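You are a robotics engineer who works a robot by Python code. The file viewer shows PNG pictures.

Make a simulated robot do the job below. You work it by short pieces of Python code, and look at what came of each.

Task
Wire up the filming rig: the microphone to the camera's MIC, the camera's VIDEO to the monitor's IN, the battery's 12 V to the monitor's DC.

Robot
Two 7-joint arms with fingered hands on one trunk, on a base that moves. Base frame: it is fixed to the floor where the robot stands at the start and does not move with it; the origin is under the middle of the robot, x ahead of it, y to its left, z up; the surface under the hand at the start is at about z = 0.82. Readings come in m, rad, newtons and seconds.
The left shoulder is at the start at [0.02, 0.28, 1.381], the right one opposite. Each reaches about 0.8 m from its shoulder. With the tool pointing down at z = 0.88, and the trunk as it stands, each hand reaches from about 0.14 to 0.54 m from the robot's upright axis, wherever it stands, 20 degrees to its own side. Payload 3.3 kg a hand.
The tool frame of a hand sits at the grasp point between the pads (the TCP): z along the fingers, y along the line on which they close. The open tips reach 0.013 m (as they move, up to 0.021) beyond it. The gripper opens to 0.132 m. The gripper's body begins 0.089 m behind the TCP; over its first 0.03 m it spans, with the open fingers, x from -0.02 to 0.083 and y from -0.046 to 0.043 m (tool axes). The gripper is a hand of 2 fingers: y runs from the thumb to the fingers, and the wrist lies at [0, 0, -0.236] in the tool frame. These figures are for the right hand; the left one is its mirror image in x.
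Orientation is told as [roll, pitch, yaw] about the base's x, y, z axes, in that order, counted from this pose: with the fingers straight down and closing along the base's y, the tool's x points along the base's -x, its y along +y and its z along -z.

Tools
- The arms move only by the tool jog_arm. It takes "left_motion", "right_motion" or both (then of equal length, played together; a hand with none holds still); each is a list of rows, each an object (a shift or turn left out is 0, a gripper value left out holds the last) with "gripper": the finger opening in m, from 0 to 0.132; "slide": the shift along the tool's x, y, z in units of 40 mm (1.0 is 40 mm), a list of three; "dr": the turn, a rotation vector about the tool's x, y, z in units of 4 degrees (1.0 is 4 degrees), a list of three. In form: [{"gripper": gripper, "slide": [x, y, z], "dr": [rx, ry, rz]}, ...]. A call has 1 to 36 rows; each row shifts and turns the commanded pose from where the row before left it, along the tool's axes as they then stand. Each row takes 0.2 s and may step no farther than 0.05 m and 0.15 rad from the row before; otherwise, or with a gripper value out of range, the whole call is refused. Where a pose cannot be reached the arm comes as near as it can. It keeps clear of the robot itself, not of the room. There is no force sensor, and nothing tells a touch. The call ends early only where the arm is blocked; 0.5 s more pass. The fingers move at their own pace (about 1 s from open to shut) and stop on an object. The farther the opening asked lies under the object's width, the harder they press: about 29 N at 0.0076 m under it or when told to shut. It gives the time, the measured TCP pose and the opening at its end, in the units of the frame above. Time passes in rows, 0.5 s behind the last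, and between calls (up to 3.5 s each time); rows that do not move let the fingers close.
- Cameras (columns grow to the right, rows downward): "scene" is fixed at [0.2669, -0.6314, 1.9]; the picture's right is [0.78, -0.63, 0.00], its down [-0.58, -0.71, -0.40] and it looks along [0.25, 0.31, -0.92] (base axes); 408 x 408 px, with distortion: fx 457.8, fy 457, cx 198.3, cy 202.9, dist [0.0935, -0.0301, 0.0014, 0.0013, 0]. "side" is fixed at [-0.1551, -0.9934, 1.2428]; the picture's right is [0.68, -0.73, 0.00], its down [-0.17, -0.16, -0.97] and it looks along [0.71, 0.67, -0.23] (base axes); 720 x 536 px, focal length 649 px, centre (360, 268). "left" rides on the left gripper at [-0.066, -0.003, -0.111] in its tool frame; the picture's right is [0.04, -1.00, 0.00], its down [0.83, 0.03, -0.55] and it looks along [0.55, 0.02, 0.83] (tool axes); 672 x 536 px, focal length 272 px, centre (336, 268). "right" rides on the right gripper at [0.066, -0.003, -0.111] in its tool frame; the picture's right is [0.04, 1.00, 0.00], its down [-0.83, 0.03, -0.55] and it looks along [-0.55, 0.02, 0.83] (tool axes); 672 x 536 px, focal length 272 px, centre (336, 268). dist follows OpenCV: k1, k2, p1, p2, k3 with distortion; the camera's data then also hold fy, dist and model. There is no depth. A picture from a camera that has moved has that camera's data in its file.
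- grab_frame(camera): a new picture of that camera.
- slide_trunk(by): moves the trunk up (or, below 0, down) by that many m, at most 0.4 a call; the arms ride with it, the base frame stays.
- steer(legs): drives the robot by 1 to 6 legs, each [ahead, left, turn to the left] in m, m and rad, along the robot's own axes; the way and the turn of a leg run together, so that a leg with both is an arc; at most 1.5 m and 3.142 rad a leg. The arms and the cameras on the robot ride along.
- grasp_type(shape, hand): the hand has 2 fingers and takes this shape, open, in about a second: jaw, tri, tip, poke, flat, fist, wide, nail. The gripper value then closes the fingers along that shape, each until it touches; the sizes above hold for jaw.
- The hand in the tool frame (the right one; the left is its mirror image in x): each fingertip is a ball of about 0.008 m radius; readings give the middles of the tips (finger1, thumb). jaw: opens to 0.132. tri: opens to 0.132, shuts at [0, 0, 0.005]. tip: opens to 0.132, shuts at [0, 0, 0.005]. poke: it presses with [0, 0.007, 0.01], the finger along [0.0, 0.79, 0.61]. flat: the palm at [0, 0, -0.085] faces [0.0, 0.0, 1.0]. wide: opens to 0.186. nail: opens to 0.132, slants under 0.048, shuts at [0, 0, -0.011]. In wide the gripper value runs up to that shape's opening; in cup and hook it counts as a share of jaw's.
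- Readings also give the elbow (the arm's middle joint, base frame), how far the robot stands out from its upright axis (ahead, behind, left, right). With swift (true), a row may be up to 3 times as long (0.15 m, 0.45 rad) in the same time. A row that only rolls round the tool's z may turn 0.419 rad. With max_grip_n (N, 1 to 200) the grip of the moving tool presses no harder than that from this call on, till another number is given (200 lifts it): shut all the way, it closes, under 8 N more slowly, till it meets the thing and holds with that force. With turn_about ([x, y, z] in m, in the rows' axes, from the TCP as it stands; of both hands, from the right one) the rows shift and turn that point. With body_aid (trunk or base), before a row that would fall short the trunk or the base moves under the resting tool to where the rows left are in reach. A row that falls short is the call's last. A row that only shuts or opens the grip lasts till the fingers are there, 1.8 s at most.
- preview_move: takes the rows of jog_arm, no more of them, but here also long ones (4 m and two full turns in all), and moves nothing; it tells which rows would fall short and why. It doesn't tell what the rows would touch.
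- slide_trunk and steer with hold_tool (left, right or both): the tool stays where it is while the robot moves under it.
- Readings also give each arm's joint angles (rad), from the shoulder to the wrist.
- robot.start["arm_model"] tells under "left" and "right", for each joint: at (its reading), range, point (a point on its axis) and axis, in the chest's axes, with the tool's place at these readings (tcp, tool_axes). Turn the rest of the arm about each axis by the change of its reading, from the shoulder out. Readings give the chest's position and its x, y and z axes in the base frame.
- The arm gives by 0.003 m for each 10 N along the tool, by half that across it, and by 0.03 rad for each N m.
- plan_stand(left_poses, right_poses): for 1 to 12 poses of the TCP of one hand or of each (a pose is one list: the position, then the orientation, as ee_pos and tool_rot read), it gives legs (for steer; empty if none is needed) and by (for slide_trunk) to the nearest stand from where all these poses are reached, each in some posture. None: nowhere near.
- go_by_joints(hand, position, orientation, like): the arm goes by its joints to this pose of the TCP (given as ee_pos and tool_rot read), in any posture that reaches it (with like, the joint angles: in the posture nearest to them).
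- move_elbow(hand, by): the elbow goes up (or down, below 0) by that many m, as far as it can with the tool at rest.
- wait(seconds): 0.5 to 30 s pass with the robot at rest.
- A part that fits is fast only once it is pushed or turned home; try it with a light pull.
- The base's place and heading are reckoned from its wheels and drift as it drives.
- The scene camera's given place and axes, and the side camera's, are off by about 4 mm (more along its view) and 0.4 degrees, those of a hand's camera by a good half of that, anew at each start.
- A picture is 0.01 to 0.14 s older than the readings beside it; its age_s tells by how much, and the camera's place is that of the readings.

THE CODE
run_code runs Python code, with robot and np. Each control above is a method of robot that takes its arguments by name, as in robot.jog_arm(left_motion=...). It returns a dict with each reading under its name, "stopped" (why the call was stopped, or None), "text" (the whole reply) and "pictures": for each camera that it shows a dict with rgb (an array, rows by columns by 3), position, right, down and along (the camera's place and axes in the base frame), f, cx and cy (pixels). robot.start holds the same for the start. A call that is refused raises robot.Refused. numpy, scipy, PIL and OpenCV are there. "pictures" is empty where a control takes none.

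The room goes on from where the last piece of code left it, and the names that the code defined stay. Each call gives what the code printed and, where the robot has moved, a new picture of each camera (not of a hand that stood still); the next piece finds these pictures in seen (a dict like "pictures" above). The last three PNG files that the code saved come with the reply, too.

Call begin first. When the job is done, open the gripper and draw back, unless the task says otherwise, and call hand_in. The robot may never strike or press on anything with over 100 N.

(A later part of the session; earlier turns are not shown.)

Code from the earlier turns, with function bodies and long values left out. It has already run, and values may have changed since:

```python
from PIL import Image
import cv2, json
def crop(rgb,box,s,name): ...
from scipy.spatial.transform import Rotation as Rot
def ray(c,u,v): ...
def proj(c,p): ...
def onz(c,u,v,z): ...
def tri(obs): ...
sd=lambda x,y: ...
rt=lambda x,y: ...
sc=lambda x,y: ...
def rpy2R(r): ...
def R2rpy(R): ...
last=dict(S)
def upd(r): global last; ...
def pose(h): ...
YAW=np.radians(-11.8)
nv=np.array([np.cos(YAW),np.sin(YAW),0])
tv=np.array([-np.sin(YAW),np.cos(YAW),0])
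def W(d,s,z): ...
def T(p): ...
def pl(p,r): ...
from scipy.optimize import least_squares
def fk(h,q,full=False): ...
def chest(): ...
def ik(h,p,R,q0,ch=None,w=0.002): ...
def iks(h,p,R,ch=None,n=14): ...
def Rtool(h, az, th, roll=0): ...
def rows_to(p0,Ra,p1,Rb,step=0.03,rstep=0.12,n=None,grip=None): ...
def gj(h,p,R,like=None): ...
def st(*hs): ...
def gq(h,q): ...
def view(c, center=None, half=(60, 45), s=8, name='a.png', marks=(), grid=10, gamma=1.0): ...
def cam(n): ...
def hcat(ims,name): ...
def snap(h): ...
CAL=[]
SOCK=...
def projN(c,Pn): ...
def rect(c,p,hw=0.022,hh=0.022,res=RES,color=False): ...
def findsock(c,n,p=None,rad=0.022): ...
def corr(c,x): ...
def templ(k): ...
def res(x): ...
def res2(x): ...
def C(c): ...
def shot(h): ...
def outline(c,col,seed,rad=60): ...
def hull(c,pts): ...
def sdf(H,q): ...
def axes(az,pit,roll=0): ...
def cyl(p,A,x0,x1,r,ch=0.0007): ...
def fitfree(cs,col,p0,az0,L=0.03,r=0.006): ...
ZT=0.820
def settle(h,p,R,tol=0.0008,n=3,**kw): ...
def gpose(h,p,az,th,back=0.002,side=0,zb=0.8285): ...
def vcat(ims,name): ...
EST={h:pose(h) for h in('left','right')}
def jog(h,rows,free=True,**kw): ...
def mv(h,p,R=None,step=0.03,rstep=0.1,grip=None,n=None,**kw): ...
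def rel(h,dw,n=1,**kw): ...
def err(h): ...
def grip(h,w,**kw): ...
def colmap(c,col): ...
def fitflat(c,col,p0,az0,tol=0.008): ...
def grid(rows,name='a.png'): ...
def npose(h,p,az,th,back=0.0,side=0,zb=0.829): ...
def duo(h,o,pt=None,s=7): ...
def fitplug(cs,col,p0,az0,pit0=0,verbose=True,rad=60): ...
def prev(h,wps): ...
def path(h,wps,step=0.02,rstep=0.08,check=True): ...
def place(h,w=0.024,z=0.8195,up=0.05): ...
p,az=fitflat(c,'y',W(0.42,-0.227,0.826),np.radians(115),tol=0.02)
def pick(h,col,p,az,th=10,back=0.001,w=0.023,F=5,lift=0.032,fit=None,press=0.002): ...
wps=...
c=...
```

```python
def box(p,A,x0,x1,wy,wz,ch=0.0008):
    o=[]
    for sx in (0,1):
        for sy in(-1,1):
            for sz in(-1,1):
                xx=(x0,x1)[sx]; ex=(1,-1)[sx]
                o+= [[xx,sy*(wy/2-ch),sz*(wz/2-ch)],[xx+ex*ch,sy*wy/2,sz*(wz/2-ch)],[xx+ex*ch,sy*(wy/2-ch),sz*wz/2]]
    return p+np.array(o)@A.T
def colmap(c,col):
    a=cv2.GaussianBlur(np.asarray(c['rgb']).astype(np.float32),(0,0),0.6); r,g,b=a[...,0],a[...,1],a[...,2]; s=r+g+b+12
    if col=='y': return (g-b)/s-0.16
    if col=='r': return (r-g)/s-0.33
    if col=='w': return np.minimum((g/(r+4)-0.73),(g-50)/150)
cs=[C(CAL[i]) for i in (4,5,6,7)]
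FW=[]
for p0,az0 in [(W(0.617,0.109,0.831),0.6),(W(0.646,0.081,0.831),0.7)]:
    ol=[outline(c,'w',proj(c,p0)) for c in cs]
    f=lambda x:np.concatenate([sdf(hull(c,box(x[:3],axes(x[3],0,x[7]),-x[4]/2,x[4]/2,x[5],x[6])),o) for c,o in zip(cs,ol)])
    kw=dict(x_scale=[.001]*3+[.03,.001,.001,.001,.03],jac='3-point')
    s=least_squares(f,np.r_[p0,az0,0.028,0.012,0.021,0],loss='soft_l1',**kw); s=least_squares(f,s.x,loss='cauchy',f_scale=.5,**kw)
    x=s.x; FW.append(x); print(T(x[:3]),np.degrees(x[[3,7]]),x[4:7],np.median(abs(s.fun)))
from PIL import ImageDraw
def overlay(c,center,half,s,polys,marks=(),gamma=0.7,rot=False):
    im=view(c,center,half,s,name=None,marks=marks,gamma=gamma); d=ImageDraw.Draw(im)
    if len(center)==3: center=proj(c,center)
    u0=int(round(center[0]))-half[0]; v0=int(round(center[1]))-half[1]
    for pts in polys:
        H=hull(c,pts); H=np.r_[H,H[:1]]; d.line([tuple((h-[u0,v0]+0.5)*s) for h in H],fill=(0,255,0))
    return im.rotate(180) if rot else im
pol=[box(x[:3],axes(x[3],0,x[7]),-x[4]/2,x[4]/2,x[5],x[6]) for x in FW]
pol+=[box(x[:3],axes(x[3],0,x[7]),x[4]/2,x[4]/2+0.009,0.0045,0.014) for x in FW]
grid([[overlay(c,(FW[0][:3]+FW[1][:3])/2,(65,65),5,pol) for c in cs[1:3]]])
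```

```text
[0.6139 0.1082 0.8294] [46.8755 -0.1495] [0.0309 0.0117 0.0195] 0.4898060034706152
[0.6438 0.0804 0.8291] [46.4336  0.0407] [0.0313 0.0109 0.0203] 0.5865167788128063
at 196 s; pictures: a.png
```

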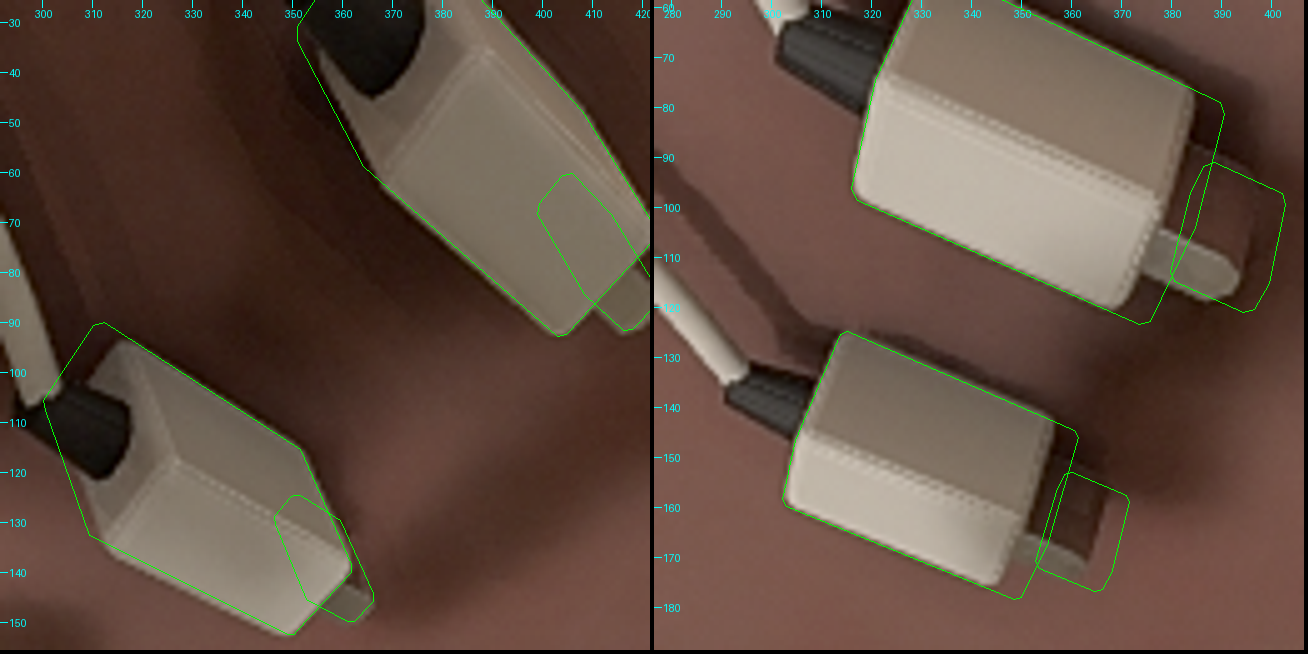

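```python
upd(robot.wait(seconds=0.5))
rb=np.array(last['robot x, y, heading']); rc=np.r_[rb[:2],0]; print('base',T(rc),np.degrees(rb[2]-YAW),last['chest position'],last['stands out'])
sc_=seen['side']
for nm,(u,v) in dict(cyl=(62,380),ring=(82,410),stagecorner=(122,440),stageband=(125,462),chestfront=(135,335),chestbot=(125,343)).items():
    o,d=ray(sc_,u,v); dh=d.copy(); dh[2]=0; t=((rc-o)@dh)/(dh@dh); q=o+t*d; print(nm,T(q)-T(rc))
view(sc_,(100,420),half=(100,110),s=4,grid=20)
for bd in (0.165,0.20):
  for bs,h,n in [(-0.13,'left','micout'),(-0.23,'left','micout'),(-0.23,'left','mic'),(-0.23,'left','video'),(-0.23,'right','IN'),(-0.23,'right','DC'),(-0.23,'right','v12')]:
    ch=(W(bd,bs,1.19),Rot.from_euler('z',YAW).as_matrix()); R=Rtool(h,0,12)
    q,e,mg,el=ik(h,SOCK[n]-0.014*nv+0.009*R[:,2],R,np.array([1.6,0.4,-1.9,1.2,-1.1,0,0.9]),ch); print(bd,bs,h,n,q,round(e,4),round(mg,2))
```

```text
base [ 0.1537 -0.1314  0.    ] 0.8565061130012769 [0.1283, -0.1605, 1.2062] [0.444, 0.292, 0.562, 0.541]
cyl [ 0.0327 -0.0051  0.9093]
ring [ 0.0521 -0.0093  0.8634]
stagecorner [ 0.0961 -0.0224  0.8121]
stageband [ 0.0973 -0.0229  0.7788]
chestfront [ 0.1222 -0.0327  0.9609]
chestbot [ 0.1099 -0.0276  0.9507]
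0.165 -0.13 left micout [ 1.6546  0.1538 -2.0214  0.8236 -1.1367  0.217   0.7454] 0.0 0.33
0.165 -0.23 left micout [ 1.651   0.3771 -1.9947  0.8461 -1.1335  0.2109  0.5414] 0.0 0.33
0.165 -0.23 left mic [ 1.6494 -0.1549 -2.2392  0.5975 -1.0628  0.4373  0.9111] 0.0001 0.25
0.165 -0.23 left video [ 1.6212 -0.3566 -2.5656  0.4425 -0.8863  0.7175  1.1444] 0.001 0.0
0.165 -0.23 right IN [ 1.6429 -0.1098 -2.1837  0.6136 -1.0855  0.3907  0.8638] 0.0001 0.29
0.165 -0.23 right DC [ 1.6447  0.1041 -2.0303  0.7703 -1.1354  0.2364  0.7499] 0.0 0.33
0.165 -0.23 right v12 [ 1.6281  0.4334 -2.0131  0.6956 -1.1275  0.2875  0.3582] 0.0 0.34
0.2 -0.13 left micout [ 1.7099  0.2892 -2.0137  1.1837 -1.1177  0.1075  0.9336] 0.0 0.35
0.2 -0.23 left micout [ 1.7012  0.5285 -1.9886  1.1965 -1.1215  0.0986  0.7044] 0.0 0.34
0.2 -0.23 left mic [ 1.6882  0.0242 -2.0244  0.9947 -1.1368  0.1642  1.027 ] 0.0 0.33
0.2 -0.23 left video [ 1.6631 -0.1694 -2.0659  0.7766 -1.1477  0.2476  1.0275] 0.0001 0.23
0.2 -0.23 right IN [ 1.687   0.0656 -2.0184  1.021  -1.1314  0.1531  1.0104] 0.0 0.33
0.2 -0.23 right DC [ 1.7006  0.2475 -2.0109  1.1488 -1.118   0.1148  0.9446] 0.0 0.35
0.2 -0.23 right v12 [ 1.6769  0.625  -1.9658  1.0944 -1.1264  0.1303  0.5152] 0.0 0.34
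at 196 s; pictures: scene, side, a.png
```

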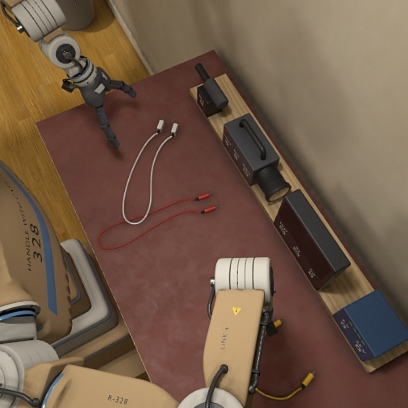

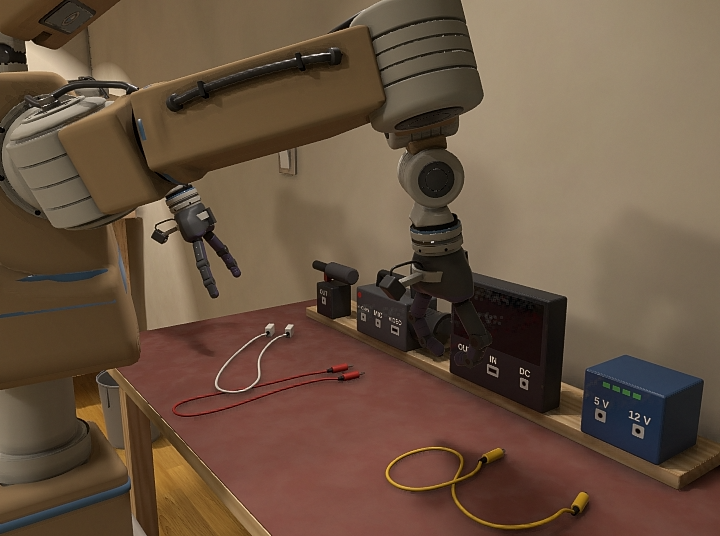

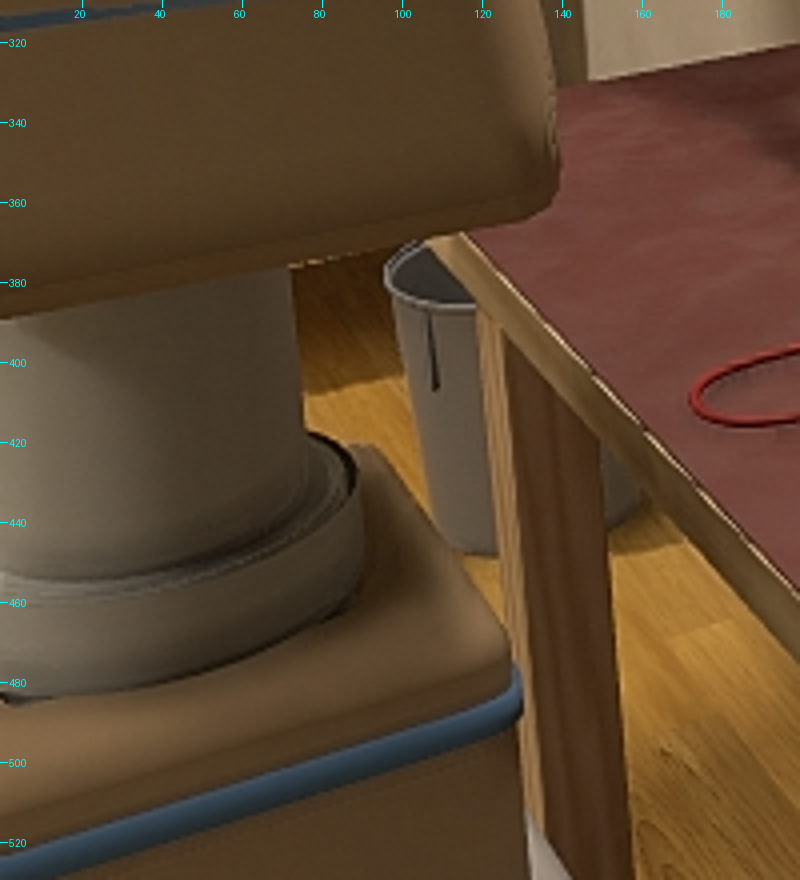

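```python
def drive(dd,ds,turn=0):
    h=last['robot x, y, heading'][2]; v=dd*nv+ds*tv
    r=upd(robot.steer(legs=[[float(v[0]*np.cos(h)+v[1]*np.sin(h)),float(-v[0]*np.sin(h)+v[1]*np.cos(h)),turn]]))
    upd(robot.wait(seconds=0.5))
    rb=np.array(last['robot x, y, heading']); print('base',T(np.r_[rb[:2],0]),np.degrees(rb[2]-YAW).round(2),r['stopped'])
    for k in EST: EST[k]=pose(k)
drive(0,-0.11); drive(0.033,0)
def jog(h,rows,free=True,**kw):
    r=upd(robot.jog_arm(**{h+'_motion':rows},**kw))
    p,R=EST[h]
    for w in rows:
        p=p+R@np.array(w.get('slide',[0,0,0]))*0.04; R=R@Rot.from_rotvec(np.array(w.get('dr',[0,0,0]))*np.radians(4)).as_matrix()
    pm,Rm=pose(h); dv=Rot.from_matrix(Rm@R.T).as_rotvec()
    big=np.linalg.norm(pm-p)>(0.005 if free else 0.012) or np.linalg.norm(dv)>(0.03 if free else 0.08)
    if r.get('stopped') or big:
        print('STOPPED/short:',r['stopped'],T(pm-p),dv,'|',r['text'].split('\nclock')[0][:300] if not r['text'].startswith('clock') else r['text'].split('\n')[-1][:300]); p,R=pm,Rm; r['stopped']=r.get('stopped') or 'short'
    elif free:
        p=p+0.35*(pm-p); R=Rot.from_rotvec(0.35*dv).as_matrix()@R
    EST[h]=(p,R); return r
WD=(0.028,0.020,0.011)
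def wbody(p,az,pit=0,roll=0): return box(p,axes(az,pit,roll),-WD[0]/2,WD[0]/2,WD[1],WD[2])
def wblade(p,az,pit=0,roll=0): return box(p,axes(az,pit,roll),WD[0]/2,WD[0]/2+0.009,0.014,0.0045)
def fitw(c,p0,az0,up=True,tol=0.01):
    o=outline(c,'w',proj(c,p0),70); z=ZT+(WD[1] if up else WD[2])/2; ro=np.pi/2 if up else 0
    f=lambda x:sdf(hull(c,wbody(np.r_[x[:2],z],x[2],0,ro)),o)
    kw=dict(x_scale=[.001,.001,.03],jac='3-point')
    s=least_squares(f,np.r_[p0[:2],az0],loss='soft_l1',**kw); s=least_squares(f,s.x,loss='cauchy',f_scale=.6,**kw)
    p=np.r_[s.x[:2],z]; m=np.median(abs(s.fun)); print('white',T(p),'az',np.degrees(s.x[2]).round(1),'med',m.round(2))
    overlay(c,p,(60,50),5,[wbody(p,s.x[2],0,ro)]).save('w.png')
    assert m<1.5 and np.linalg.norm(p-p0)<tol,'bad fit'
    return p,s.x[2]
g,R=gpose('left',W(0.644,0.080,0.83),np.radians(46),12,back=0,zb=0.831)
mv('left',g+[0,0,0.04],R,grip=0.024); c=shot('left'); p,az=fitw(c,W(0.644,0.080,0.83),np.radians(46))
```

```text
base [ 0.1523 -0.2354  0.    ] 0.86 None
base [ 0.1843 -0.2393  0.    ] 0.86 None
white [0.6439 0.0827 0.83  ] az 46.2 med 1.07
at 205 s; pictures: scene, right, left, side, w.png
```

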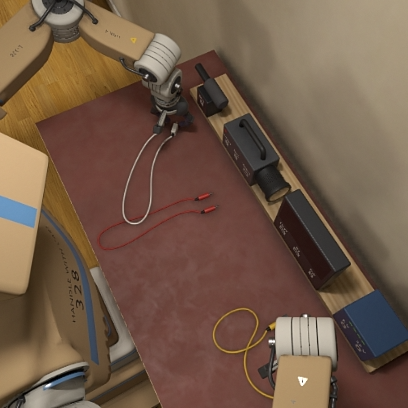

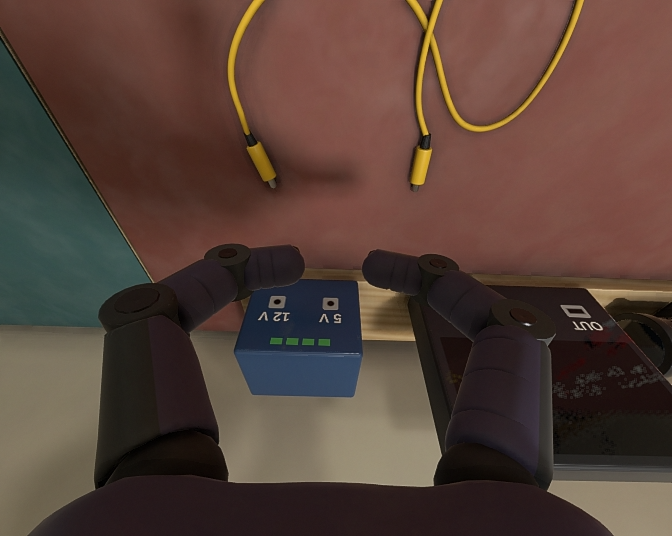

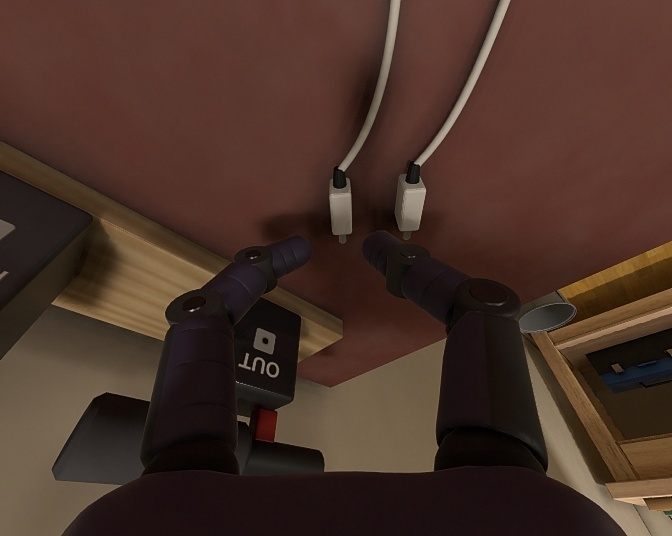

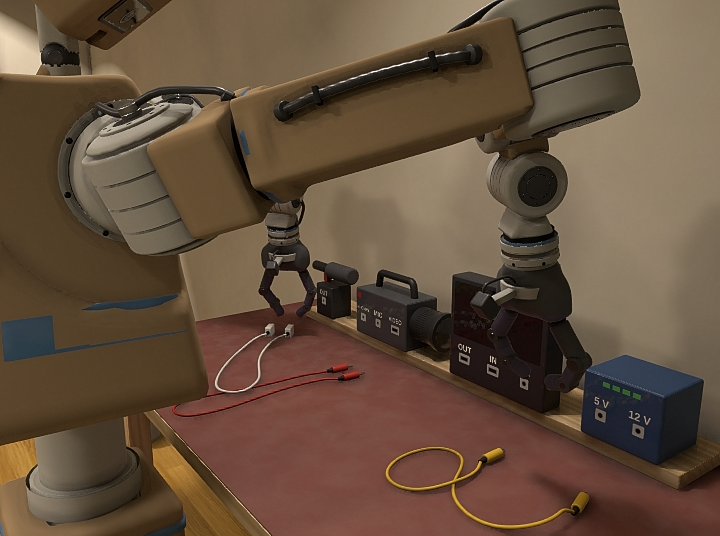

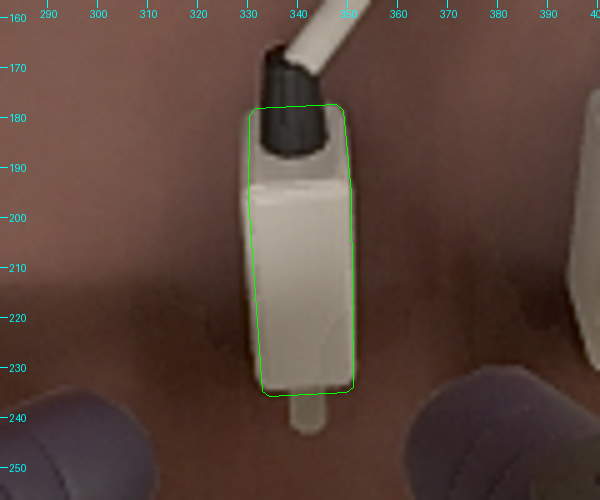

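```python
WD=(0.028,0.020,0.012)
p,az=fitw(c,p,az)
g,R=gpose('left',p,az,12,back=0.001,side=-0.001,zb=0.8355)
mv('left',g+[0,0,0.018],R,grip=0.019,step=0.01); c=shot('left'); p,az=fitw(c,p,az)
g,R=gpose('left',p,az,12,back=0.001,side=-0.001,zb=0.8355)
mv('left',g+[0,0,0.015],R); mv('left',g,R,step=0.004,free=False); print(err('left'))
grip('left',0.0,max_grip_n=8); rel('left',[0,0,0.04],n=5); print(last['left_gripper_width'])
wps=[(W(0.60,0.0,0.90),Rtool('left',10,12)),(W(0.55,-0.15,0.90),Rtool('left',-30,12)),(W(0.58,-0.30,0.86),Rtool('left',-35,12))]
prev('left',wps)
```

```text
white [0.6444 0.0829 0.83  ] az 46.8 med 0.25
white [0.6435 0.0831 0.83  ] az 46.4 med 0.23
[ 0.0012  0.0024 -0.0006]
width 0.0066 [ 0.      0.0115  0.005   0.     -0.0121  0.005 ]
0.0065
every row is in reach
left fingertips at the last pose, as now bent (base frame): [[0.499, -0.42, 0.855], [0.517, -0.404, 0.855]]
at 210 s; pictures: scene, left, side, w.png
```

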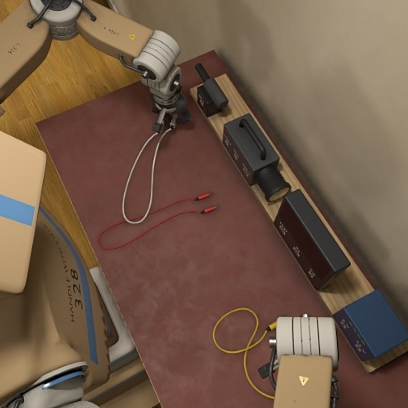

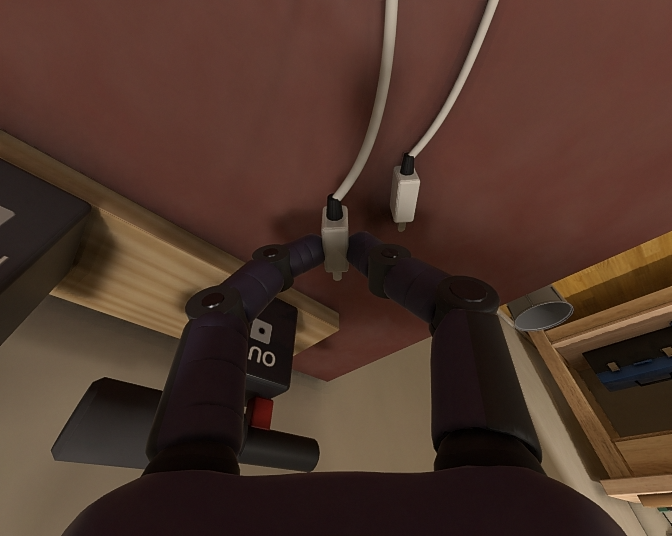

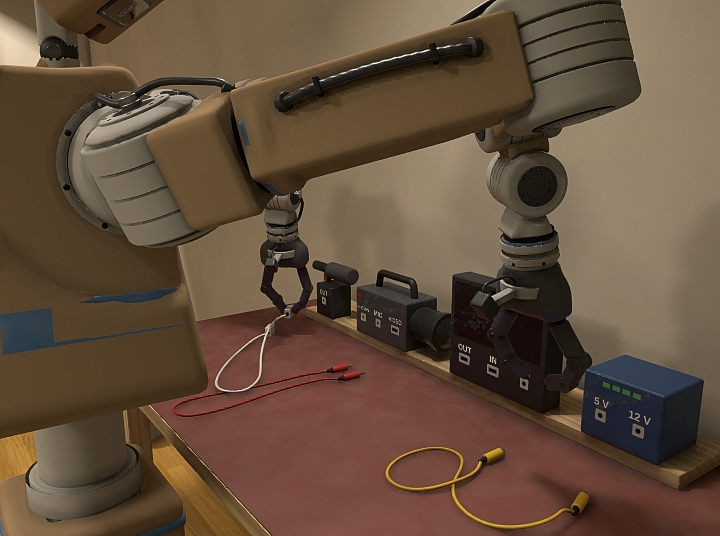

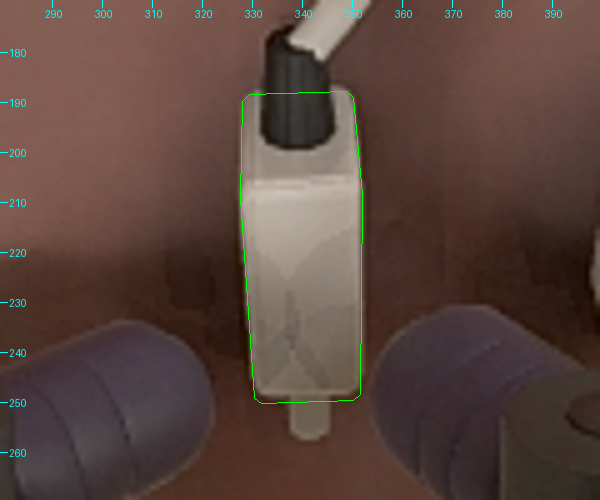

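```python
wps=[(W(0.60,0.0,0.90),Rtool('left',10,12)),(W(0.55,-0.15,0.90),Rtool('left',-20,12)),(W(0.60,-0.31,0.86),Rtool('left',-20,12))]
ok=path('left',wps)
if ok:
    p,R=EST['left']; mv('left',np.r_[p[:2],0.8405],step=0.005,free=False); a=shot('left')
    grip('left',0.06); b=shot('left'); st('left')
    grid([[view(k,(336,245),half=(80,55),s=4,gamma=0.7,name=None) for k in (a,b)]])
```

```text
[0.6005 0.0006 0.8994] 0.0065
[ 0.5506 -0.1506  0.8992] 0.0065
STOPPED/short: None [-0.0088  0.0298  0.0069] [-0.0014 -0.0022 -0.0026] | chest axes: [[0.9809, -0.1925, -0.0264], [0.1926, 0.9813, 0.002], [0.0255, -0.007, 0.9997]]
[ 0.5912 -0.2802  0.8669] 0.0065
at 217 s; pictures: scene, left, side
```

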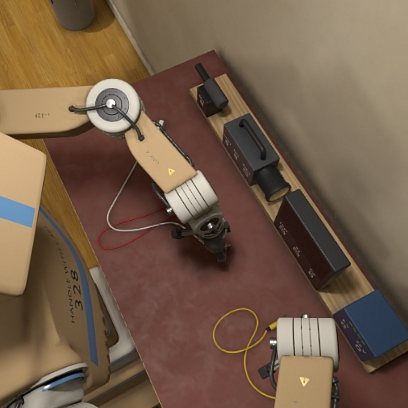

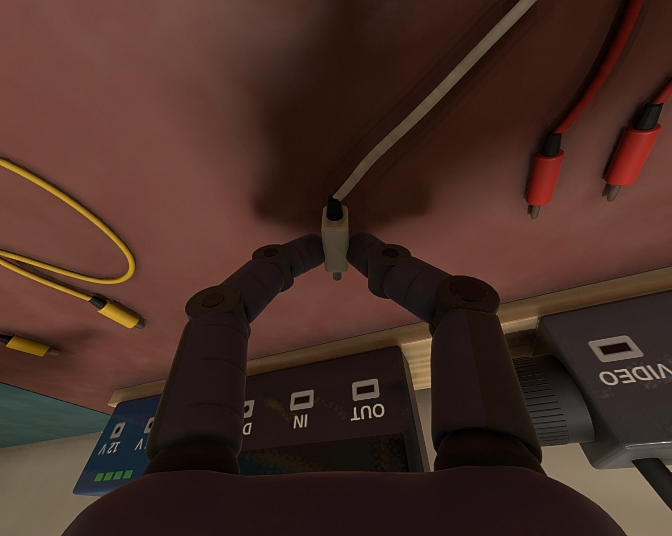

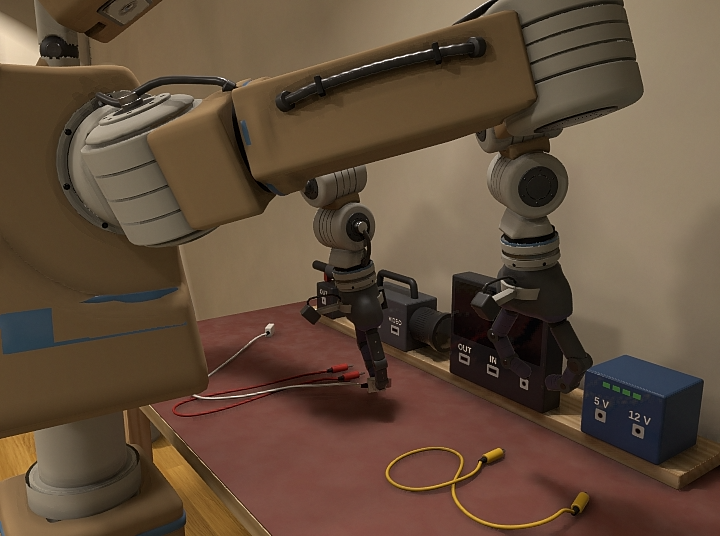

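```python
mv('left',W(0.59,-0.24,0.87)); drive(0,-0.085)
mv('left',W(0.60,-0.32,0.86),Rtool('left',-15,12))
p,R=EST['left']; mv('left',np.r_[p[:2],0.8400],step=0.005,free=False); a=shot('left')
grip('left',0.06); b=shot('left'); st('left')
grid([[view(k,(336,245),half=(80,55),s=4,gamma=0.7,name=None) for k in (a,b)]])
```

```text
base [ 0.1783 -0.322   0.    ] 0.68 None
width 0.0595 [-0.0003  0.0379  0.005   0.0006 -0.0379  0.0052]
left T [ 0.5991 -0.3201  0.841 ] rpy [-0.003  0.211  2.666] w 0.0595 q [ 1.637 -0.194 -1.946  1.292 -1.14  -0.056  1.225] el [ 0.4856 -0.1189  1.2074]
at 224 s; pictures: scene, right, left, side, a.png
```

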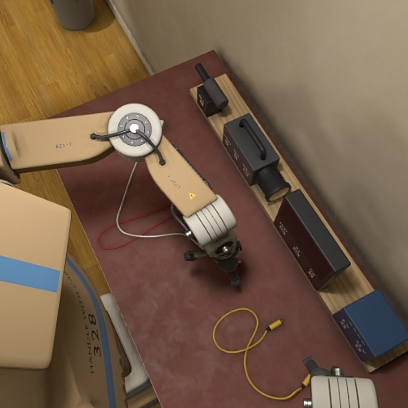

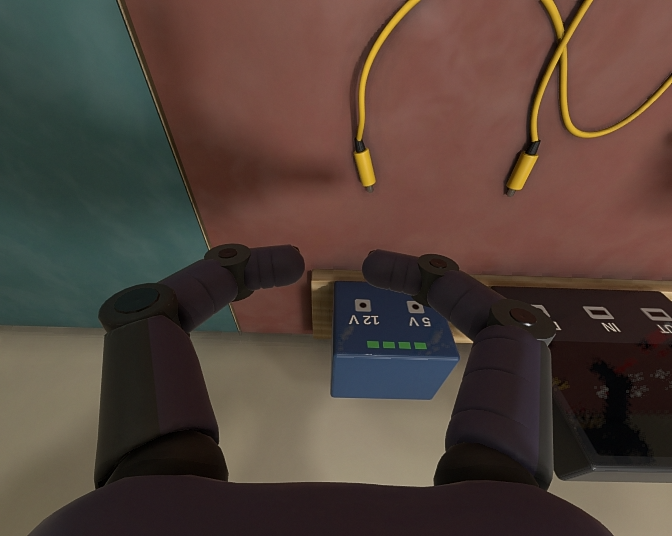

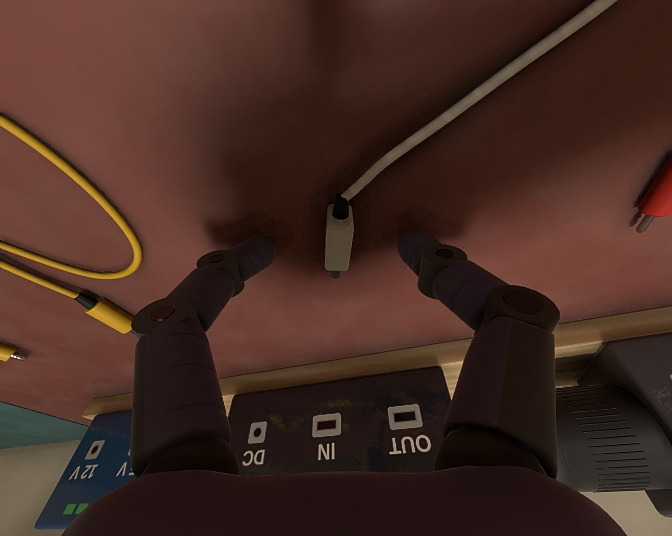

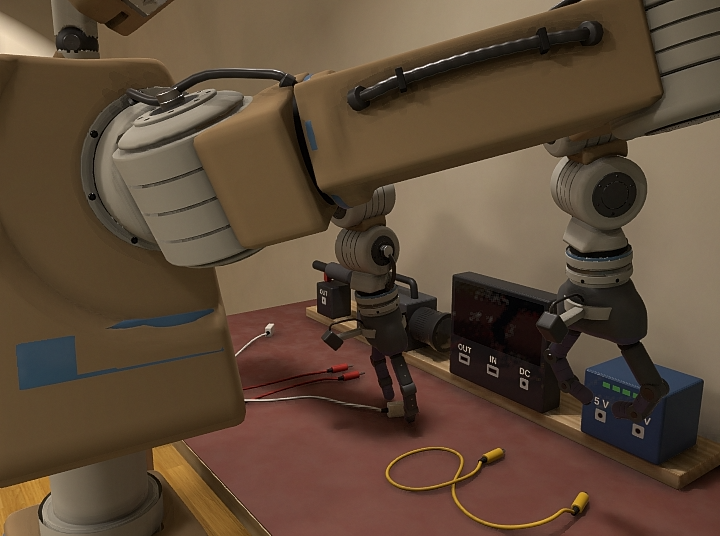

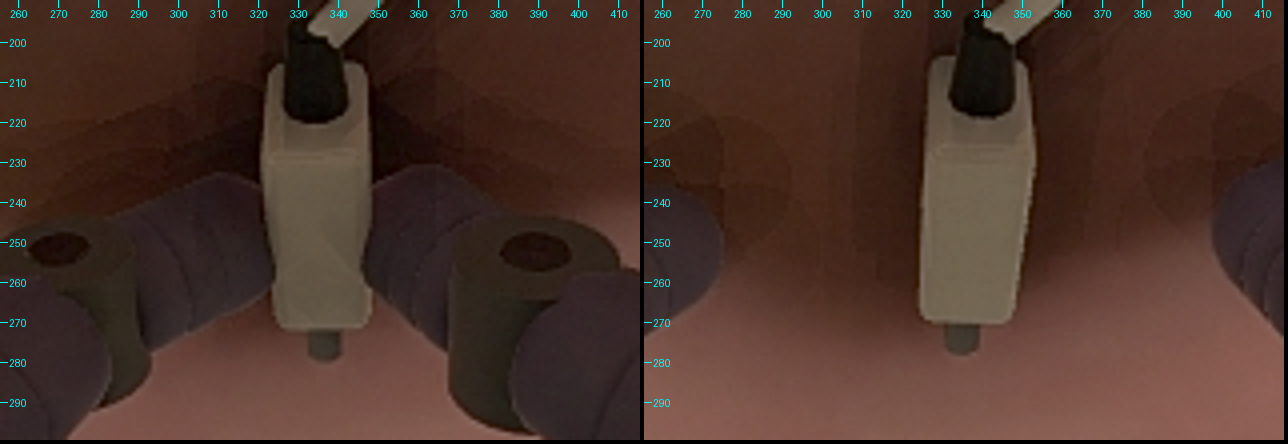

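```python
A=axes(np.radians(-17),0)
rel('left',[0,0,0.004]); rel('left',-A[:,1]*0.019,n=2)
ims=[]
for k in range(3):
    rel('left',-A[:,1]*0.007,n=3,free=False); ims.append(view(shot('left'),(366,245),half=(60,55),s=4,gamma=0.7,name=None))
grid([ims])
```

```text
at 228 s; pictures: scene, left, side, a.png
```

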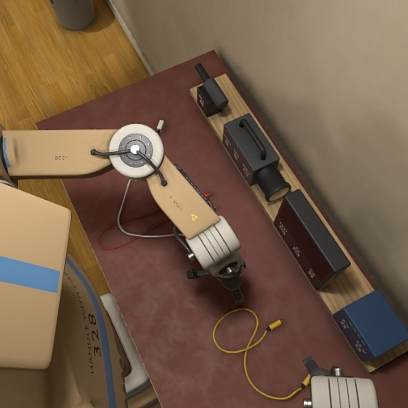

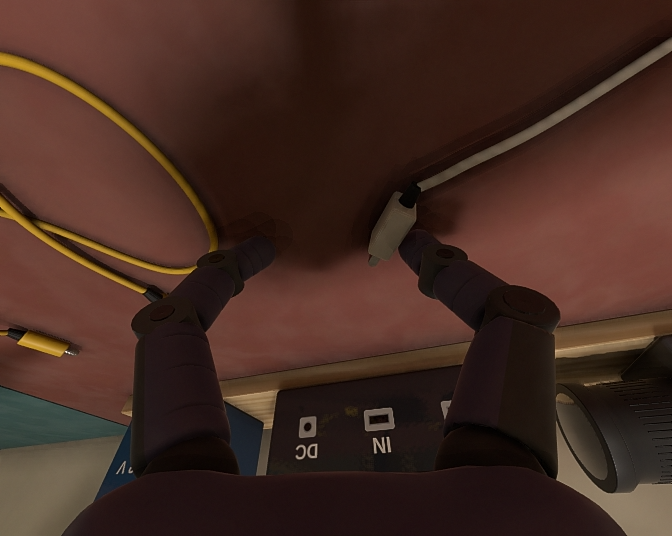

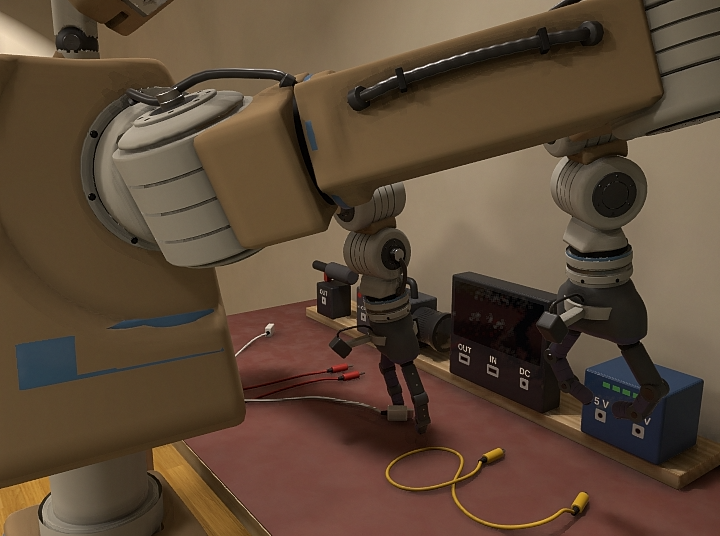

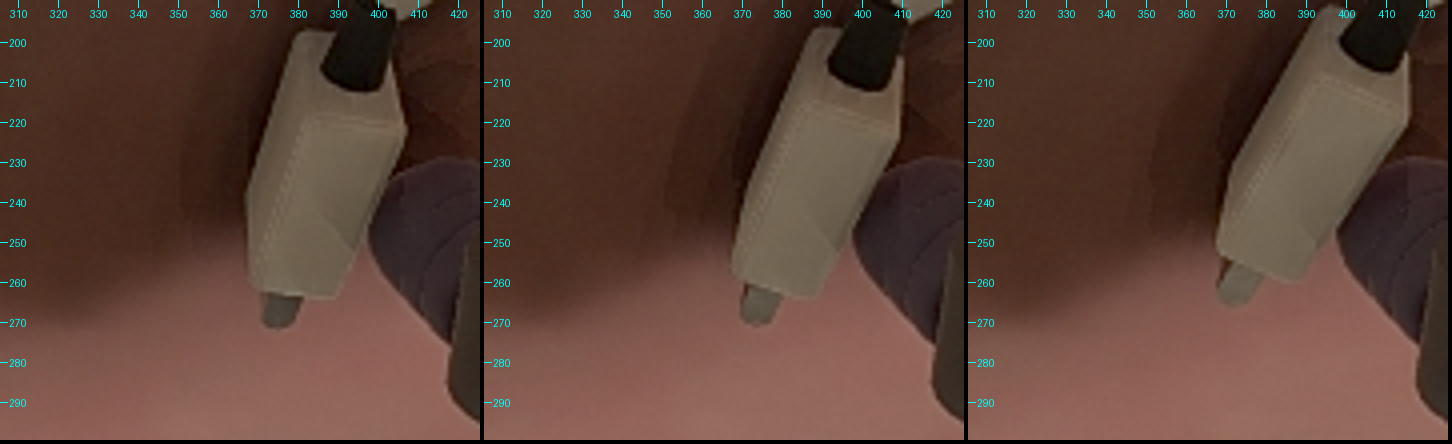

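```python
rel('left',A[:,1]*0.012+[0,0,0.04],n=3); c=shot('left'); pw2,azw2=fitw(c,W(0.595,-0.337,0.83),np.radians(-38),tol=0.02)
mv('left',W(0.58,-0.1,0.92),Rtool('left',10,12),grip=0.024)
g,R=gpose('left',W(0.614,0.108,0.83),np.radians(46),12,back=0,zb=0.835)
mv('left',g+[0,0,0.045],R); c=shot('left'); p,az=fitw(c,W(0.614,0.108,0.83),np.radians(46),tol=0.025)
```

```text
white [ 0.5938 -0.3314  0.83  ] az -28.5 med 2.63
Traceback (most recent call last):
  File "code39", line 2, in <module>
    rel('left',A[:,1]*0.012+[0,0,0.04],n=3); c=shot('left'); pw2,azw2=fitw(c,W(0.595,-0.337,0.83),np.radians(-38),tol=0.02)
                                                                      ~~~~^^^^^^^^^^^^^^^^^^^^^^^^^^^^^^^^^^^^^^^^^^^^^^^^^
  File "code34", line 31, in fitw
    assert m<1.5 and np.linalg.norm(p-p0)<tol,'bad fit'
           ^^^^^^^^^^^^^^^^^^^^^^^^^^^^^^^^^^
AssertionError: bad fit
at 229 s; pictures: scene, left, side, w.png
```

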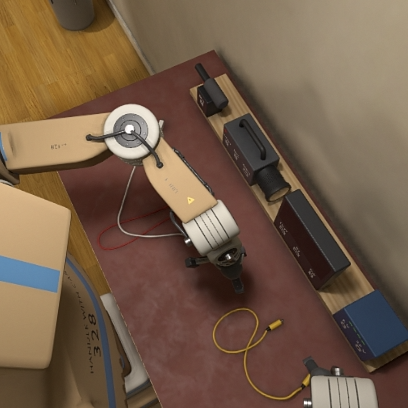

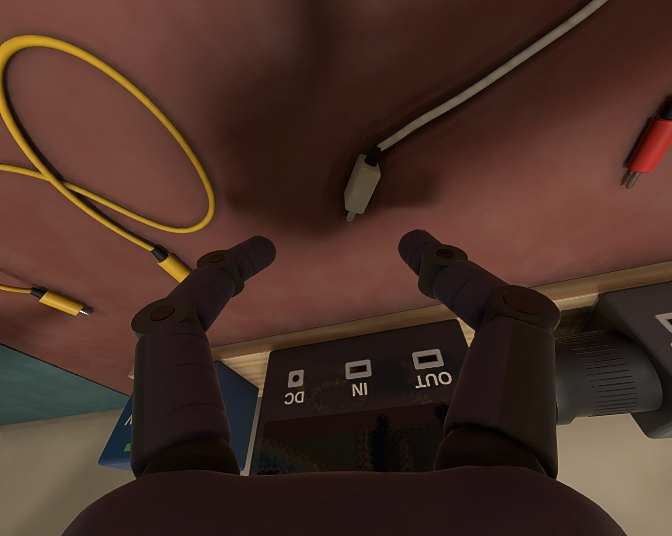

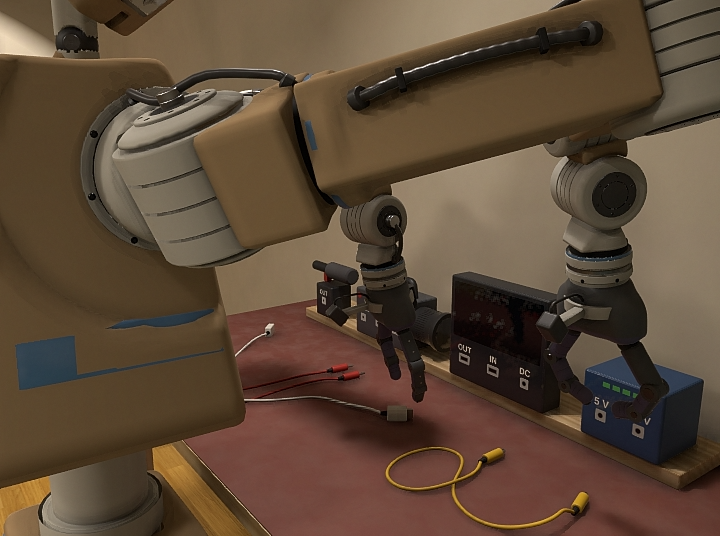

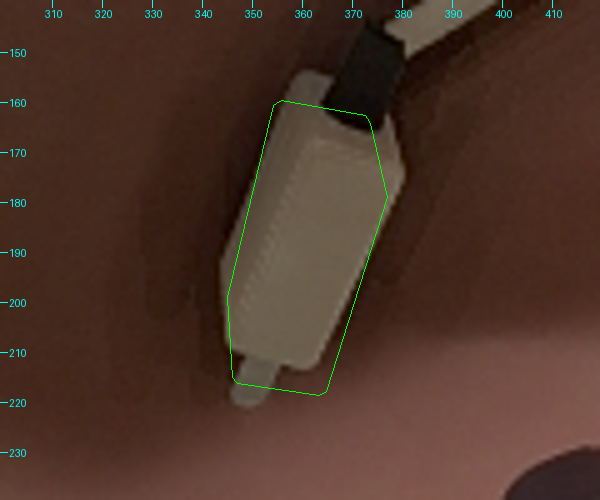

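```python
def colmap(c,col):
    a=cv2.GaussianBlur(np.asarray(c['rgb']).astype(np.float32),(0,0),0.6); r,g,b=a[...,0],a[...,1],a[...,2]; s=r+g+b+12
    if col=='y': return (g-b)/s-0.16
    if col=='r': return (r-g)/s-0.33
    if col=='w': return np.minimum((g/(r+2)-0.71),(g-34)/100)
try: pw2,azw2=fitw(c,W(0.592,-0.333,0.83),np.radians(-38),tol=0.02)
except AssertionError as e: print(e)
Image.open('w.png').save('a.png')
mv('left',W(0.58,-0.1,0.92),Rtool('left',10,12),grip=0.024)
g,R=gpose('left',W(0.614,0.108,0.83),np.radians(46),12,back=0,zb=0.835)
mv('left',g+[0,0,0.045],R); c=shot('left'); p,az=fitw(c,W(0.614,0.108,0.83),np.radians(46),tol=0.025)
```

```text
white [ 0.5911 -0.3301  0.83  ] az -33.7 med 0.82
white [0.6131 0.1113 0.83  ] az 47.1 med 0.44
at 234 s; pictures: scene, left, side, a.png, w.png
```

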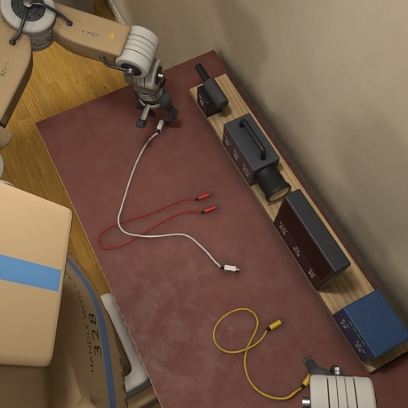

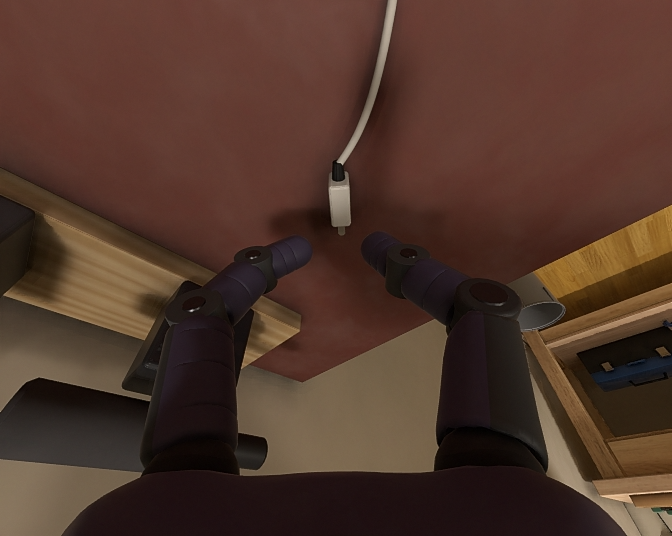

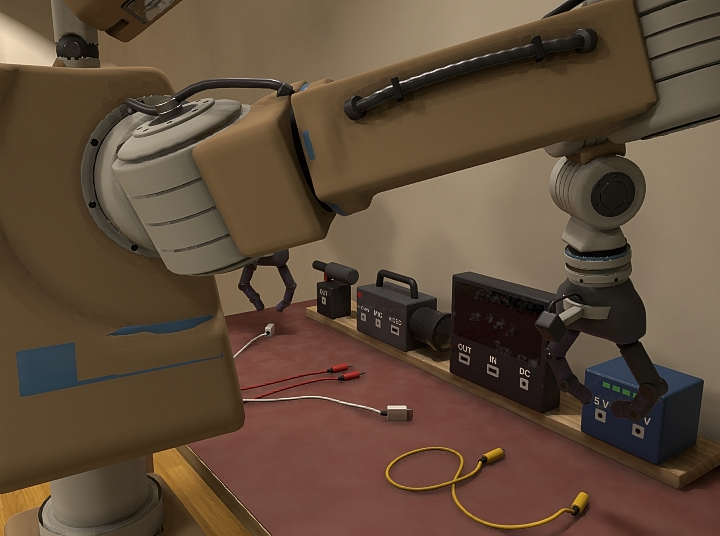

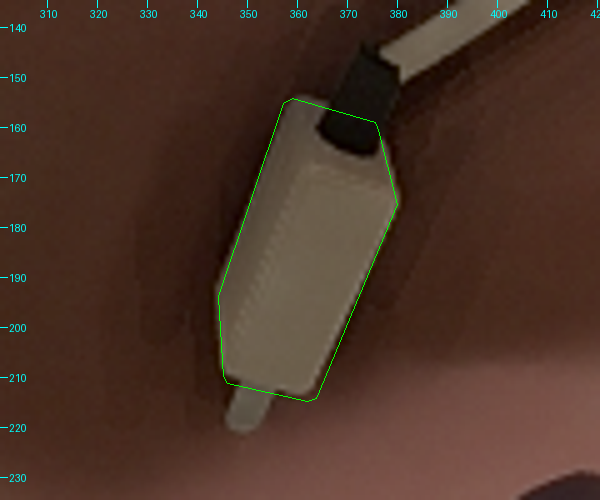

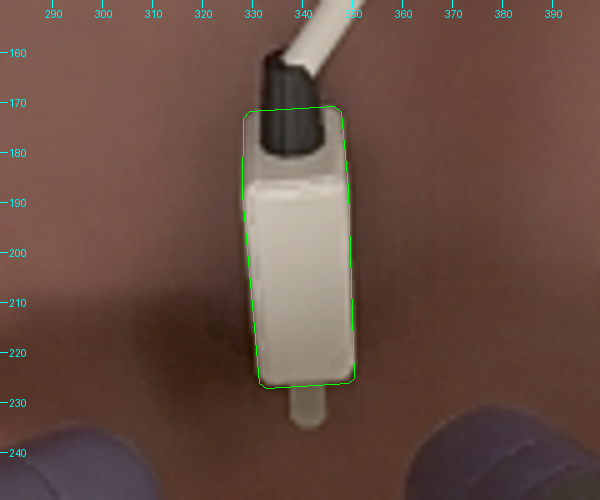

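```python
def pickup_w(h,p,az,th=12,zb=0.8355,back=0.001,lift=0.04):
    g,R=gpose(h,p,az,th,back=back,zb=zb)
    mv(h,g+[0,0,0.022],R,grip=0.026,step=0.01); c=shot(h); p,az=fitw(c,p,az)
    g,R=gpose(h,p,az,th,back=back,zb=zb)
    mv(h,g+[0,0,0.018],R); mv(h,g,R,step=0.005,free=False); print(err(h))
    grip(h,0.0,max_grip_n=8); rel(h,[0,0,lift],n=int(np.ceil(lift/0.008))); print(last[h+'_gripper_width'])
pickup_w('left',p,az)
wps=[(W(0.56,0.0,0.90),Rtool('left',10,12)),(W(0.51,-0.15,0.90),Rtool('left',-20,12)),(W(0.51,-0.26,0.89),Rtool('left',-20,12)),(W(0.60,-0.255,0.865),Rtool('left',-5,12))]
if path('left',wps):
    p,R=EST['left']; mv('left',np.r_[p[:2],0.8400],step=0.005,free=False); grip('left',0.03); rel('left',[0,0,0.045],n=3)
    c=shot('left'); pw1,azw1=fitw(c,W(0.60,-0.255,0.83),np.radians(-5),tol=0.02)
    mv('left',W(0.55,-0.05,0.93),Rtool('left',-30,25))
```

```text
white [0.614  0.1114 0.83  ] az 47.7 med 0.37
[-0.0003 -0.001  -0.0002]
width 0.008 [ 0.0004  0.0119  0.0048 -0.0001 -0.0113  0.005 ]
0.0075
[ 0.5591 -0.0001  0.9003] 0.0075
[ 0.5099 -0.1511  0.899 ] 0.0075
[ 0.5115 -0.2604  0.8892] 0.0074
[ 0.6009 -0.2535  0.864 ] 0.0074
width 0.0291 [ 0.0005  0.0231  0.0061 -0.0005 -0.023   0.0054]
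white [ 0.6029 -0.2579  0.83  ] az -19.6 med 0.44
at 254 s; pictures: scene, left, side, w.png
```

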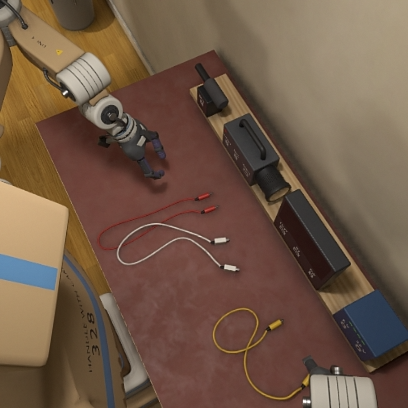

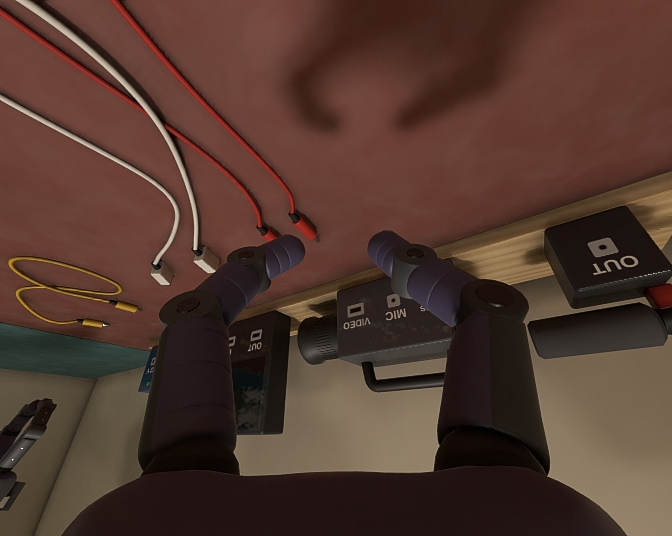

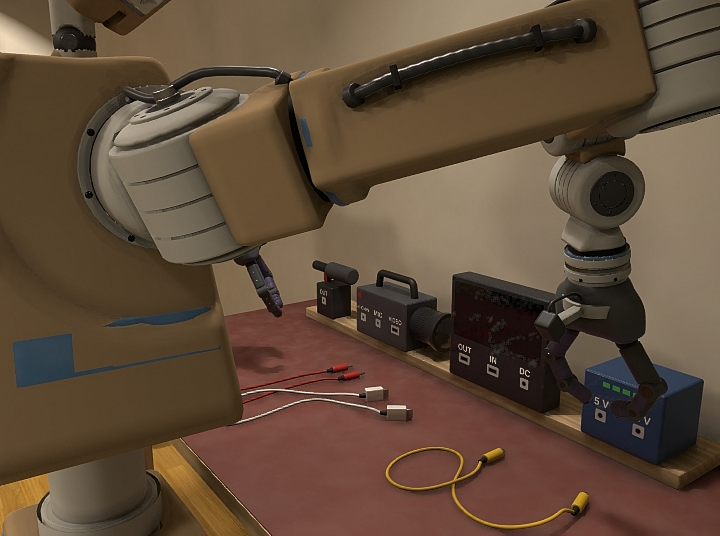

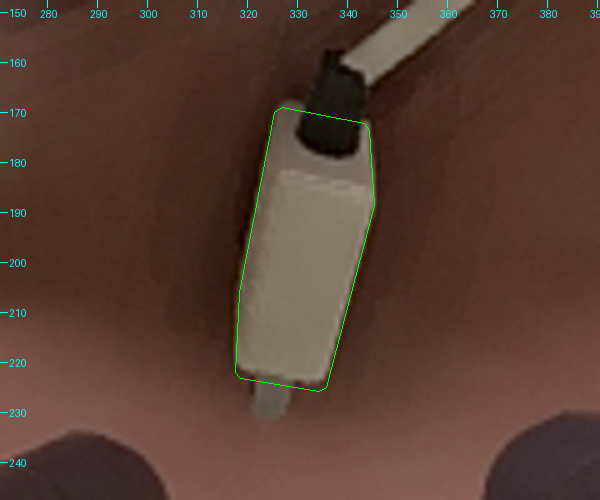

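```python
drive(0.008,0.19)
g,R=gpose('left',W(0.621,-0.134,0.826),np.radians(-4),10,back=0)
mv('left',W(0.6,-0.05,0.9),R,grip=0.024)
mv('left',g+[0,0,0.03],R); c=shot('left'); p,az=fitflat(c,'r',W(0.621,-0.134,0.826),np.radians(-4),tol=0.012)
g,R=gpose('left',p,az,10,back=0,side=0.001,zb=0.8295)
mv('left',g+[0,0,0.008],R,step=0.01); mv('left',g+[0,0,0.0007],R,step=0.003,free=False); print(err('left'))
grip('left',0.006,max_grip_n=5)
g,R=gpose('left',W(0.63,-0.06,0),np.radians(5),10,back=0,zb=0.8303)
mv('left',g,R,step=0.01,rstep=0.07,free=False); print(err('left'),last['left_gripper_width'])
grip('left',0.026); rel('left',[0,0,0.04],n=3)
r=upd(robot.grasp_type(shape='nail',hand='left')); grip('left',0.023)
c=shot('left'); p,az=fitflat(c,'r',W(0.63,-0.06,0.826),np.radians(5),tol=0.02)
```

```text
base [ 0.1891 -0.1339  0.    ] 0.86 None
flat [ 0.6235 -0.1299  0.826 ] az -26.2 med 4.1
Traceback (most recent call last):
  File "code42", line 5, in <module>
    mv('left',g+[0,0,0.03],R); c=shot('left'); p,az=fitflat(c,'r',W(0.621,-0.134,0.826),np.radians(-4),tol=0.012)
                                                    ~~~~~~~^^^^^^^^^^^^^^^^^^^^^^^^^^^^^^^^^^^^^^^^^^^^^^^^^^^^^^
  File "code24", line 13, in fitflat
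    assert m<1.3 and np.linalg.norm(p-p0)<tol,'bad fit'
           ^^^^^^^^^^^^^^^^^^^^^^^^^^^^^^^^^^
AssertionError: bad fit
at 260 s; pictures: scene, right, left, side
```

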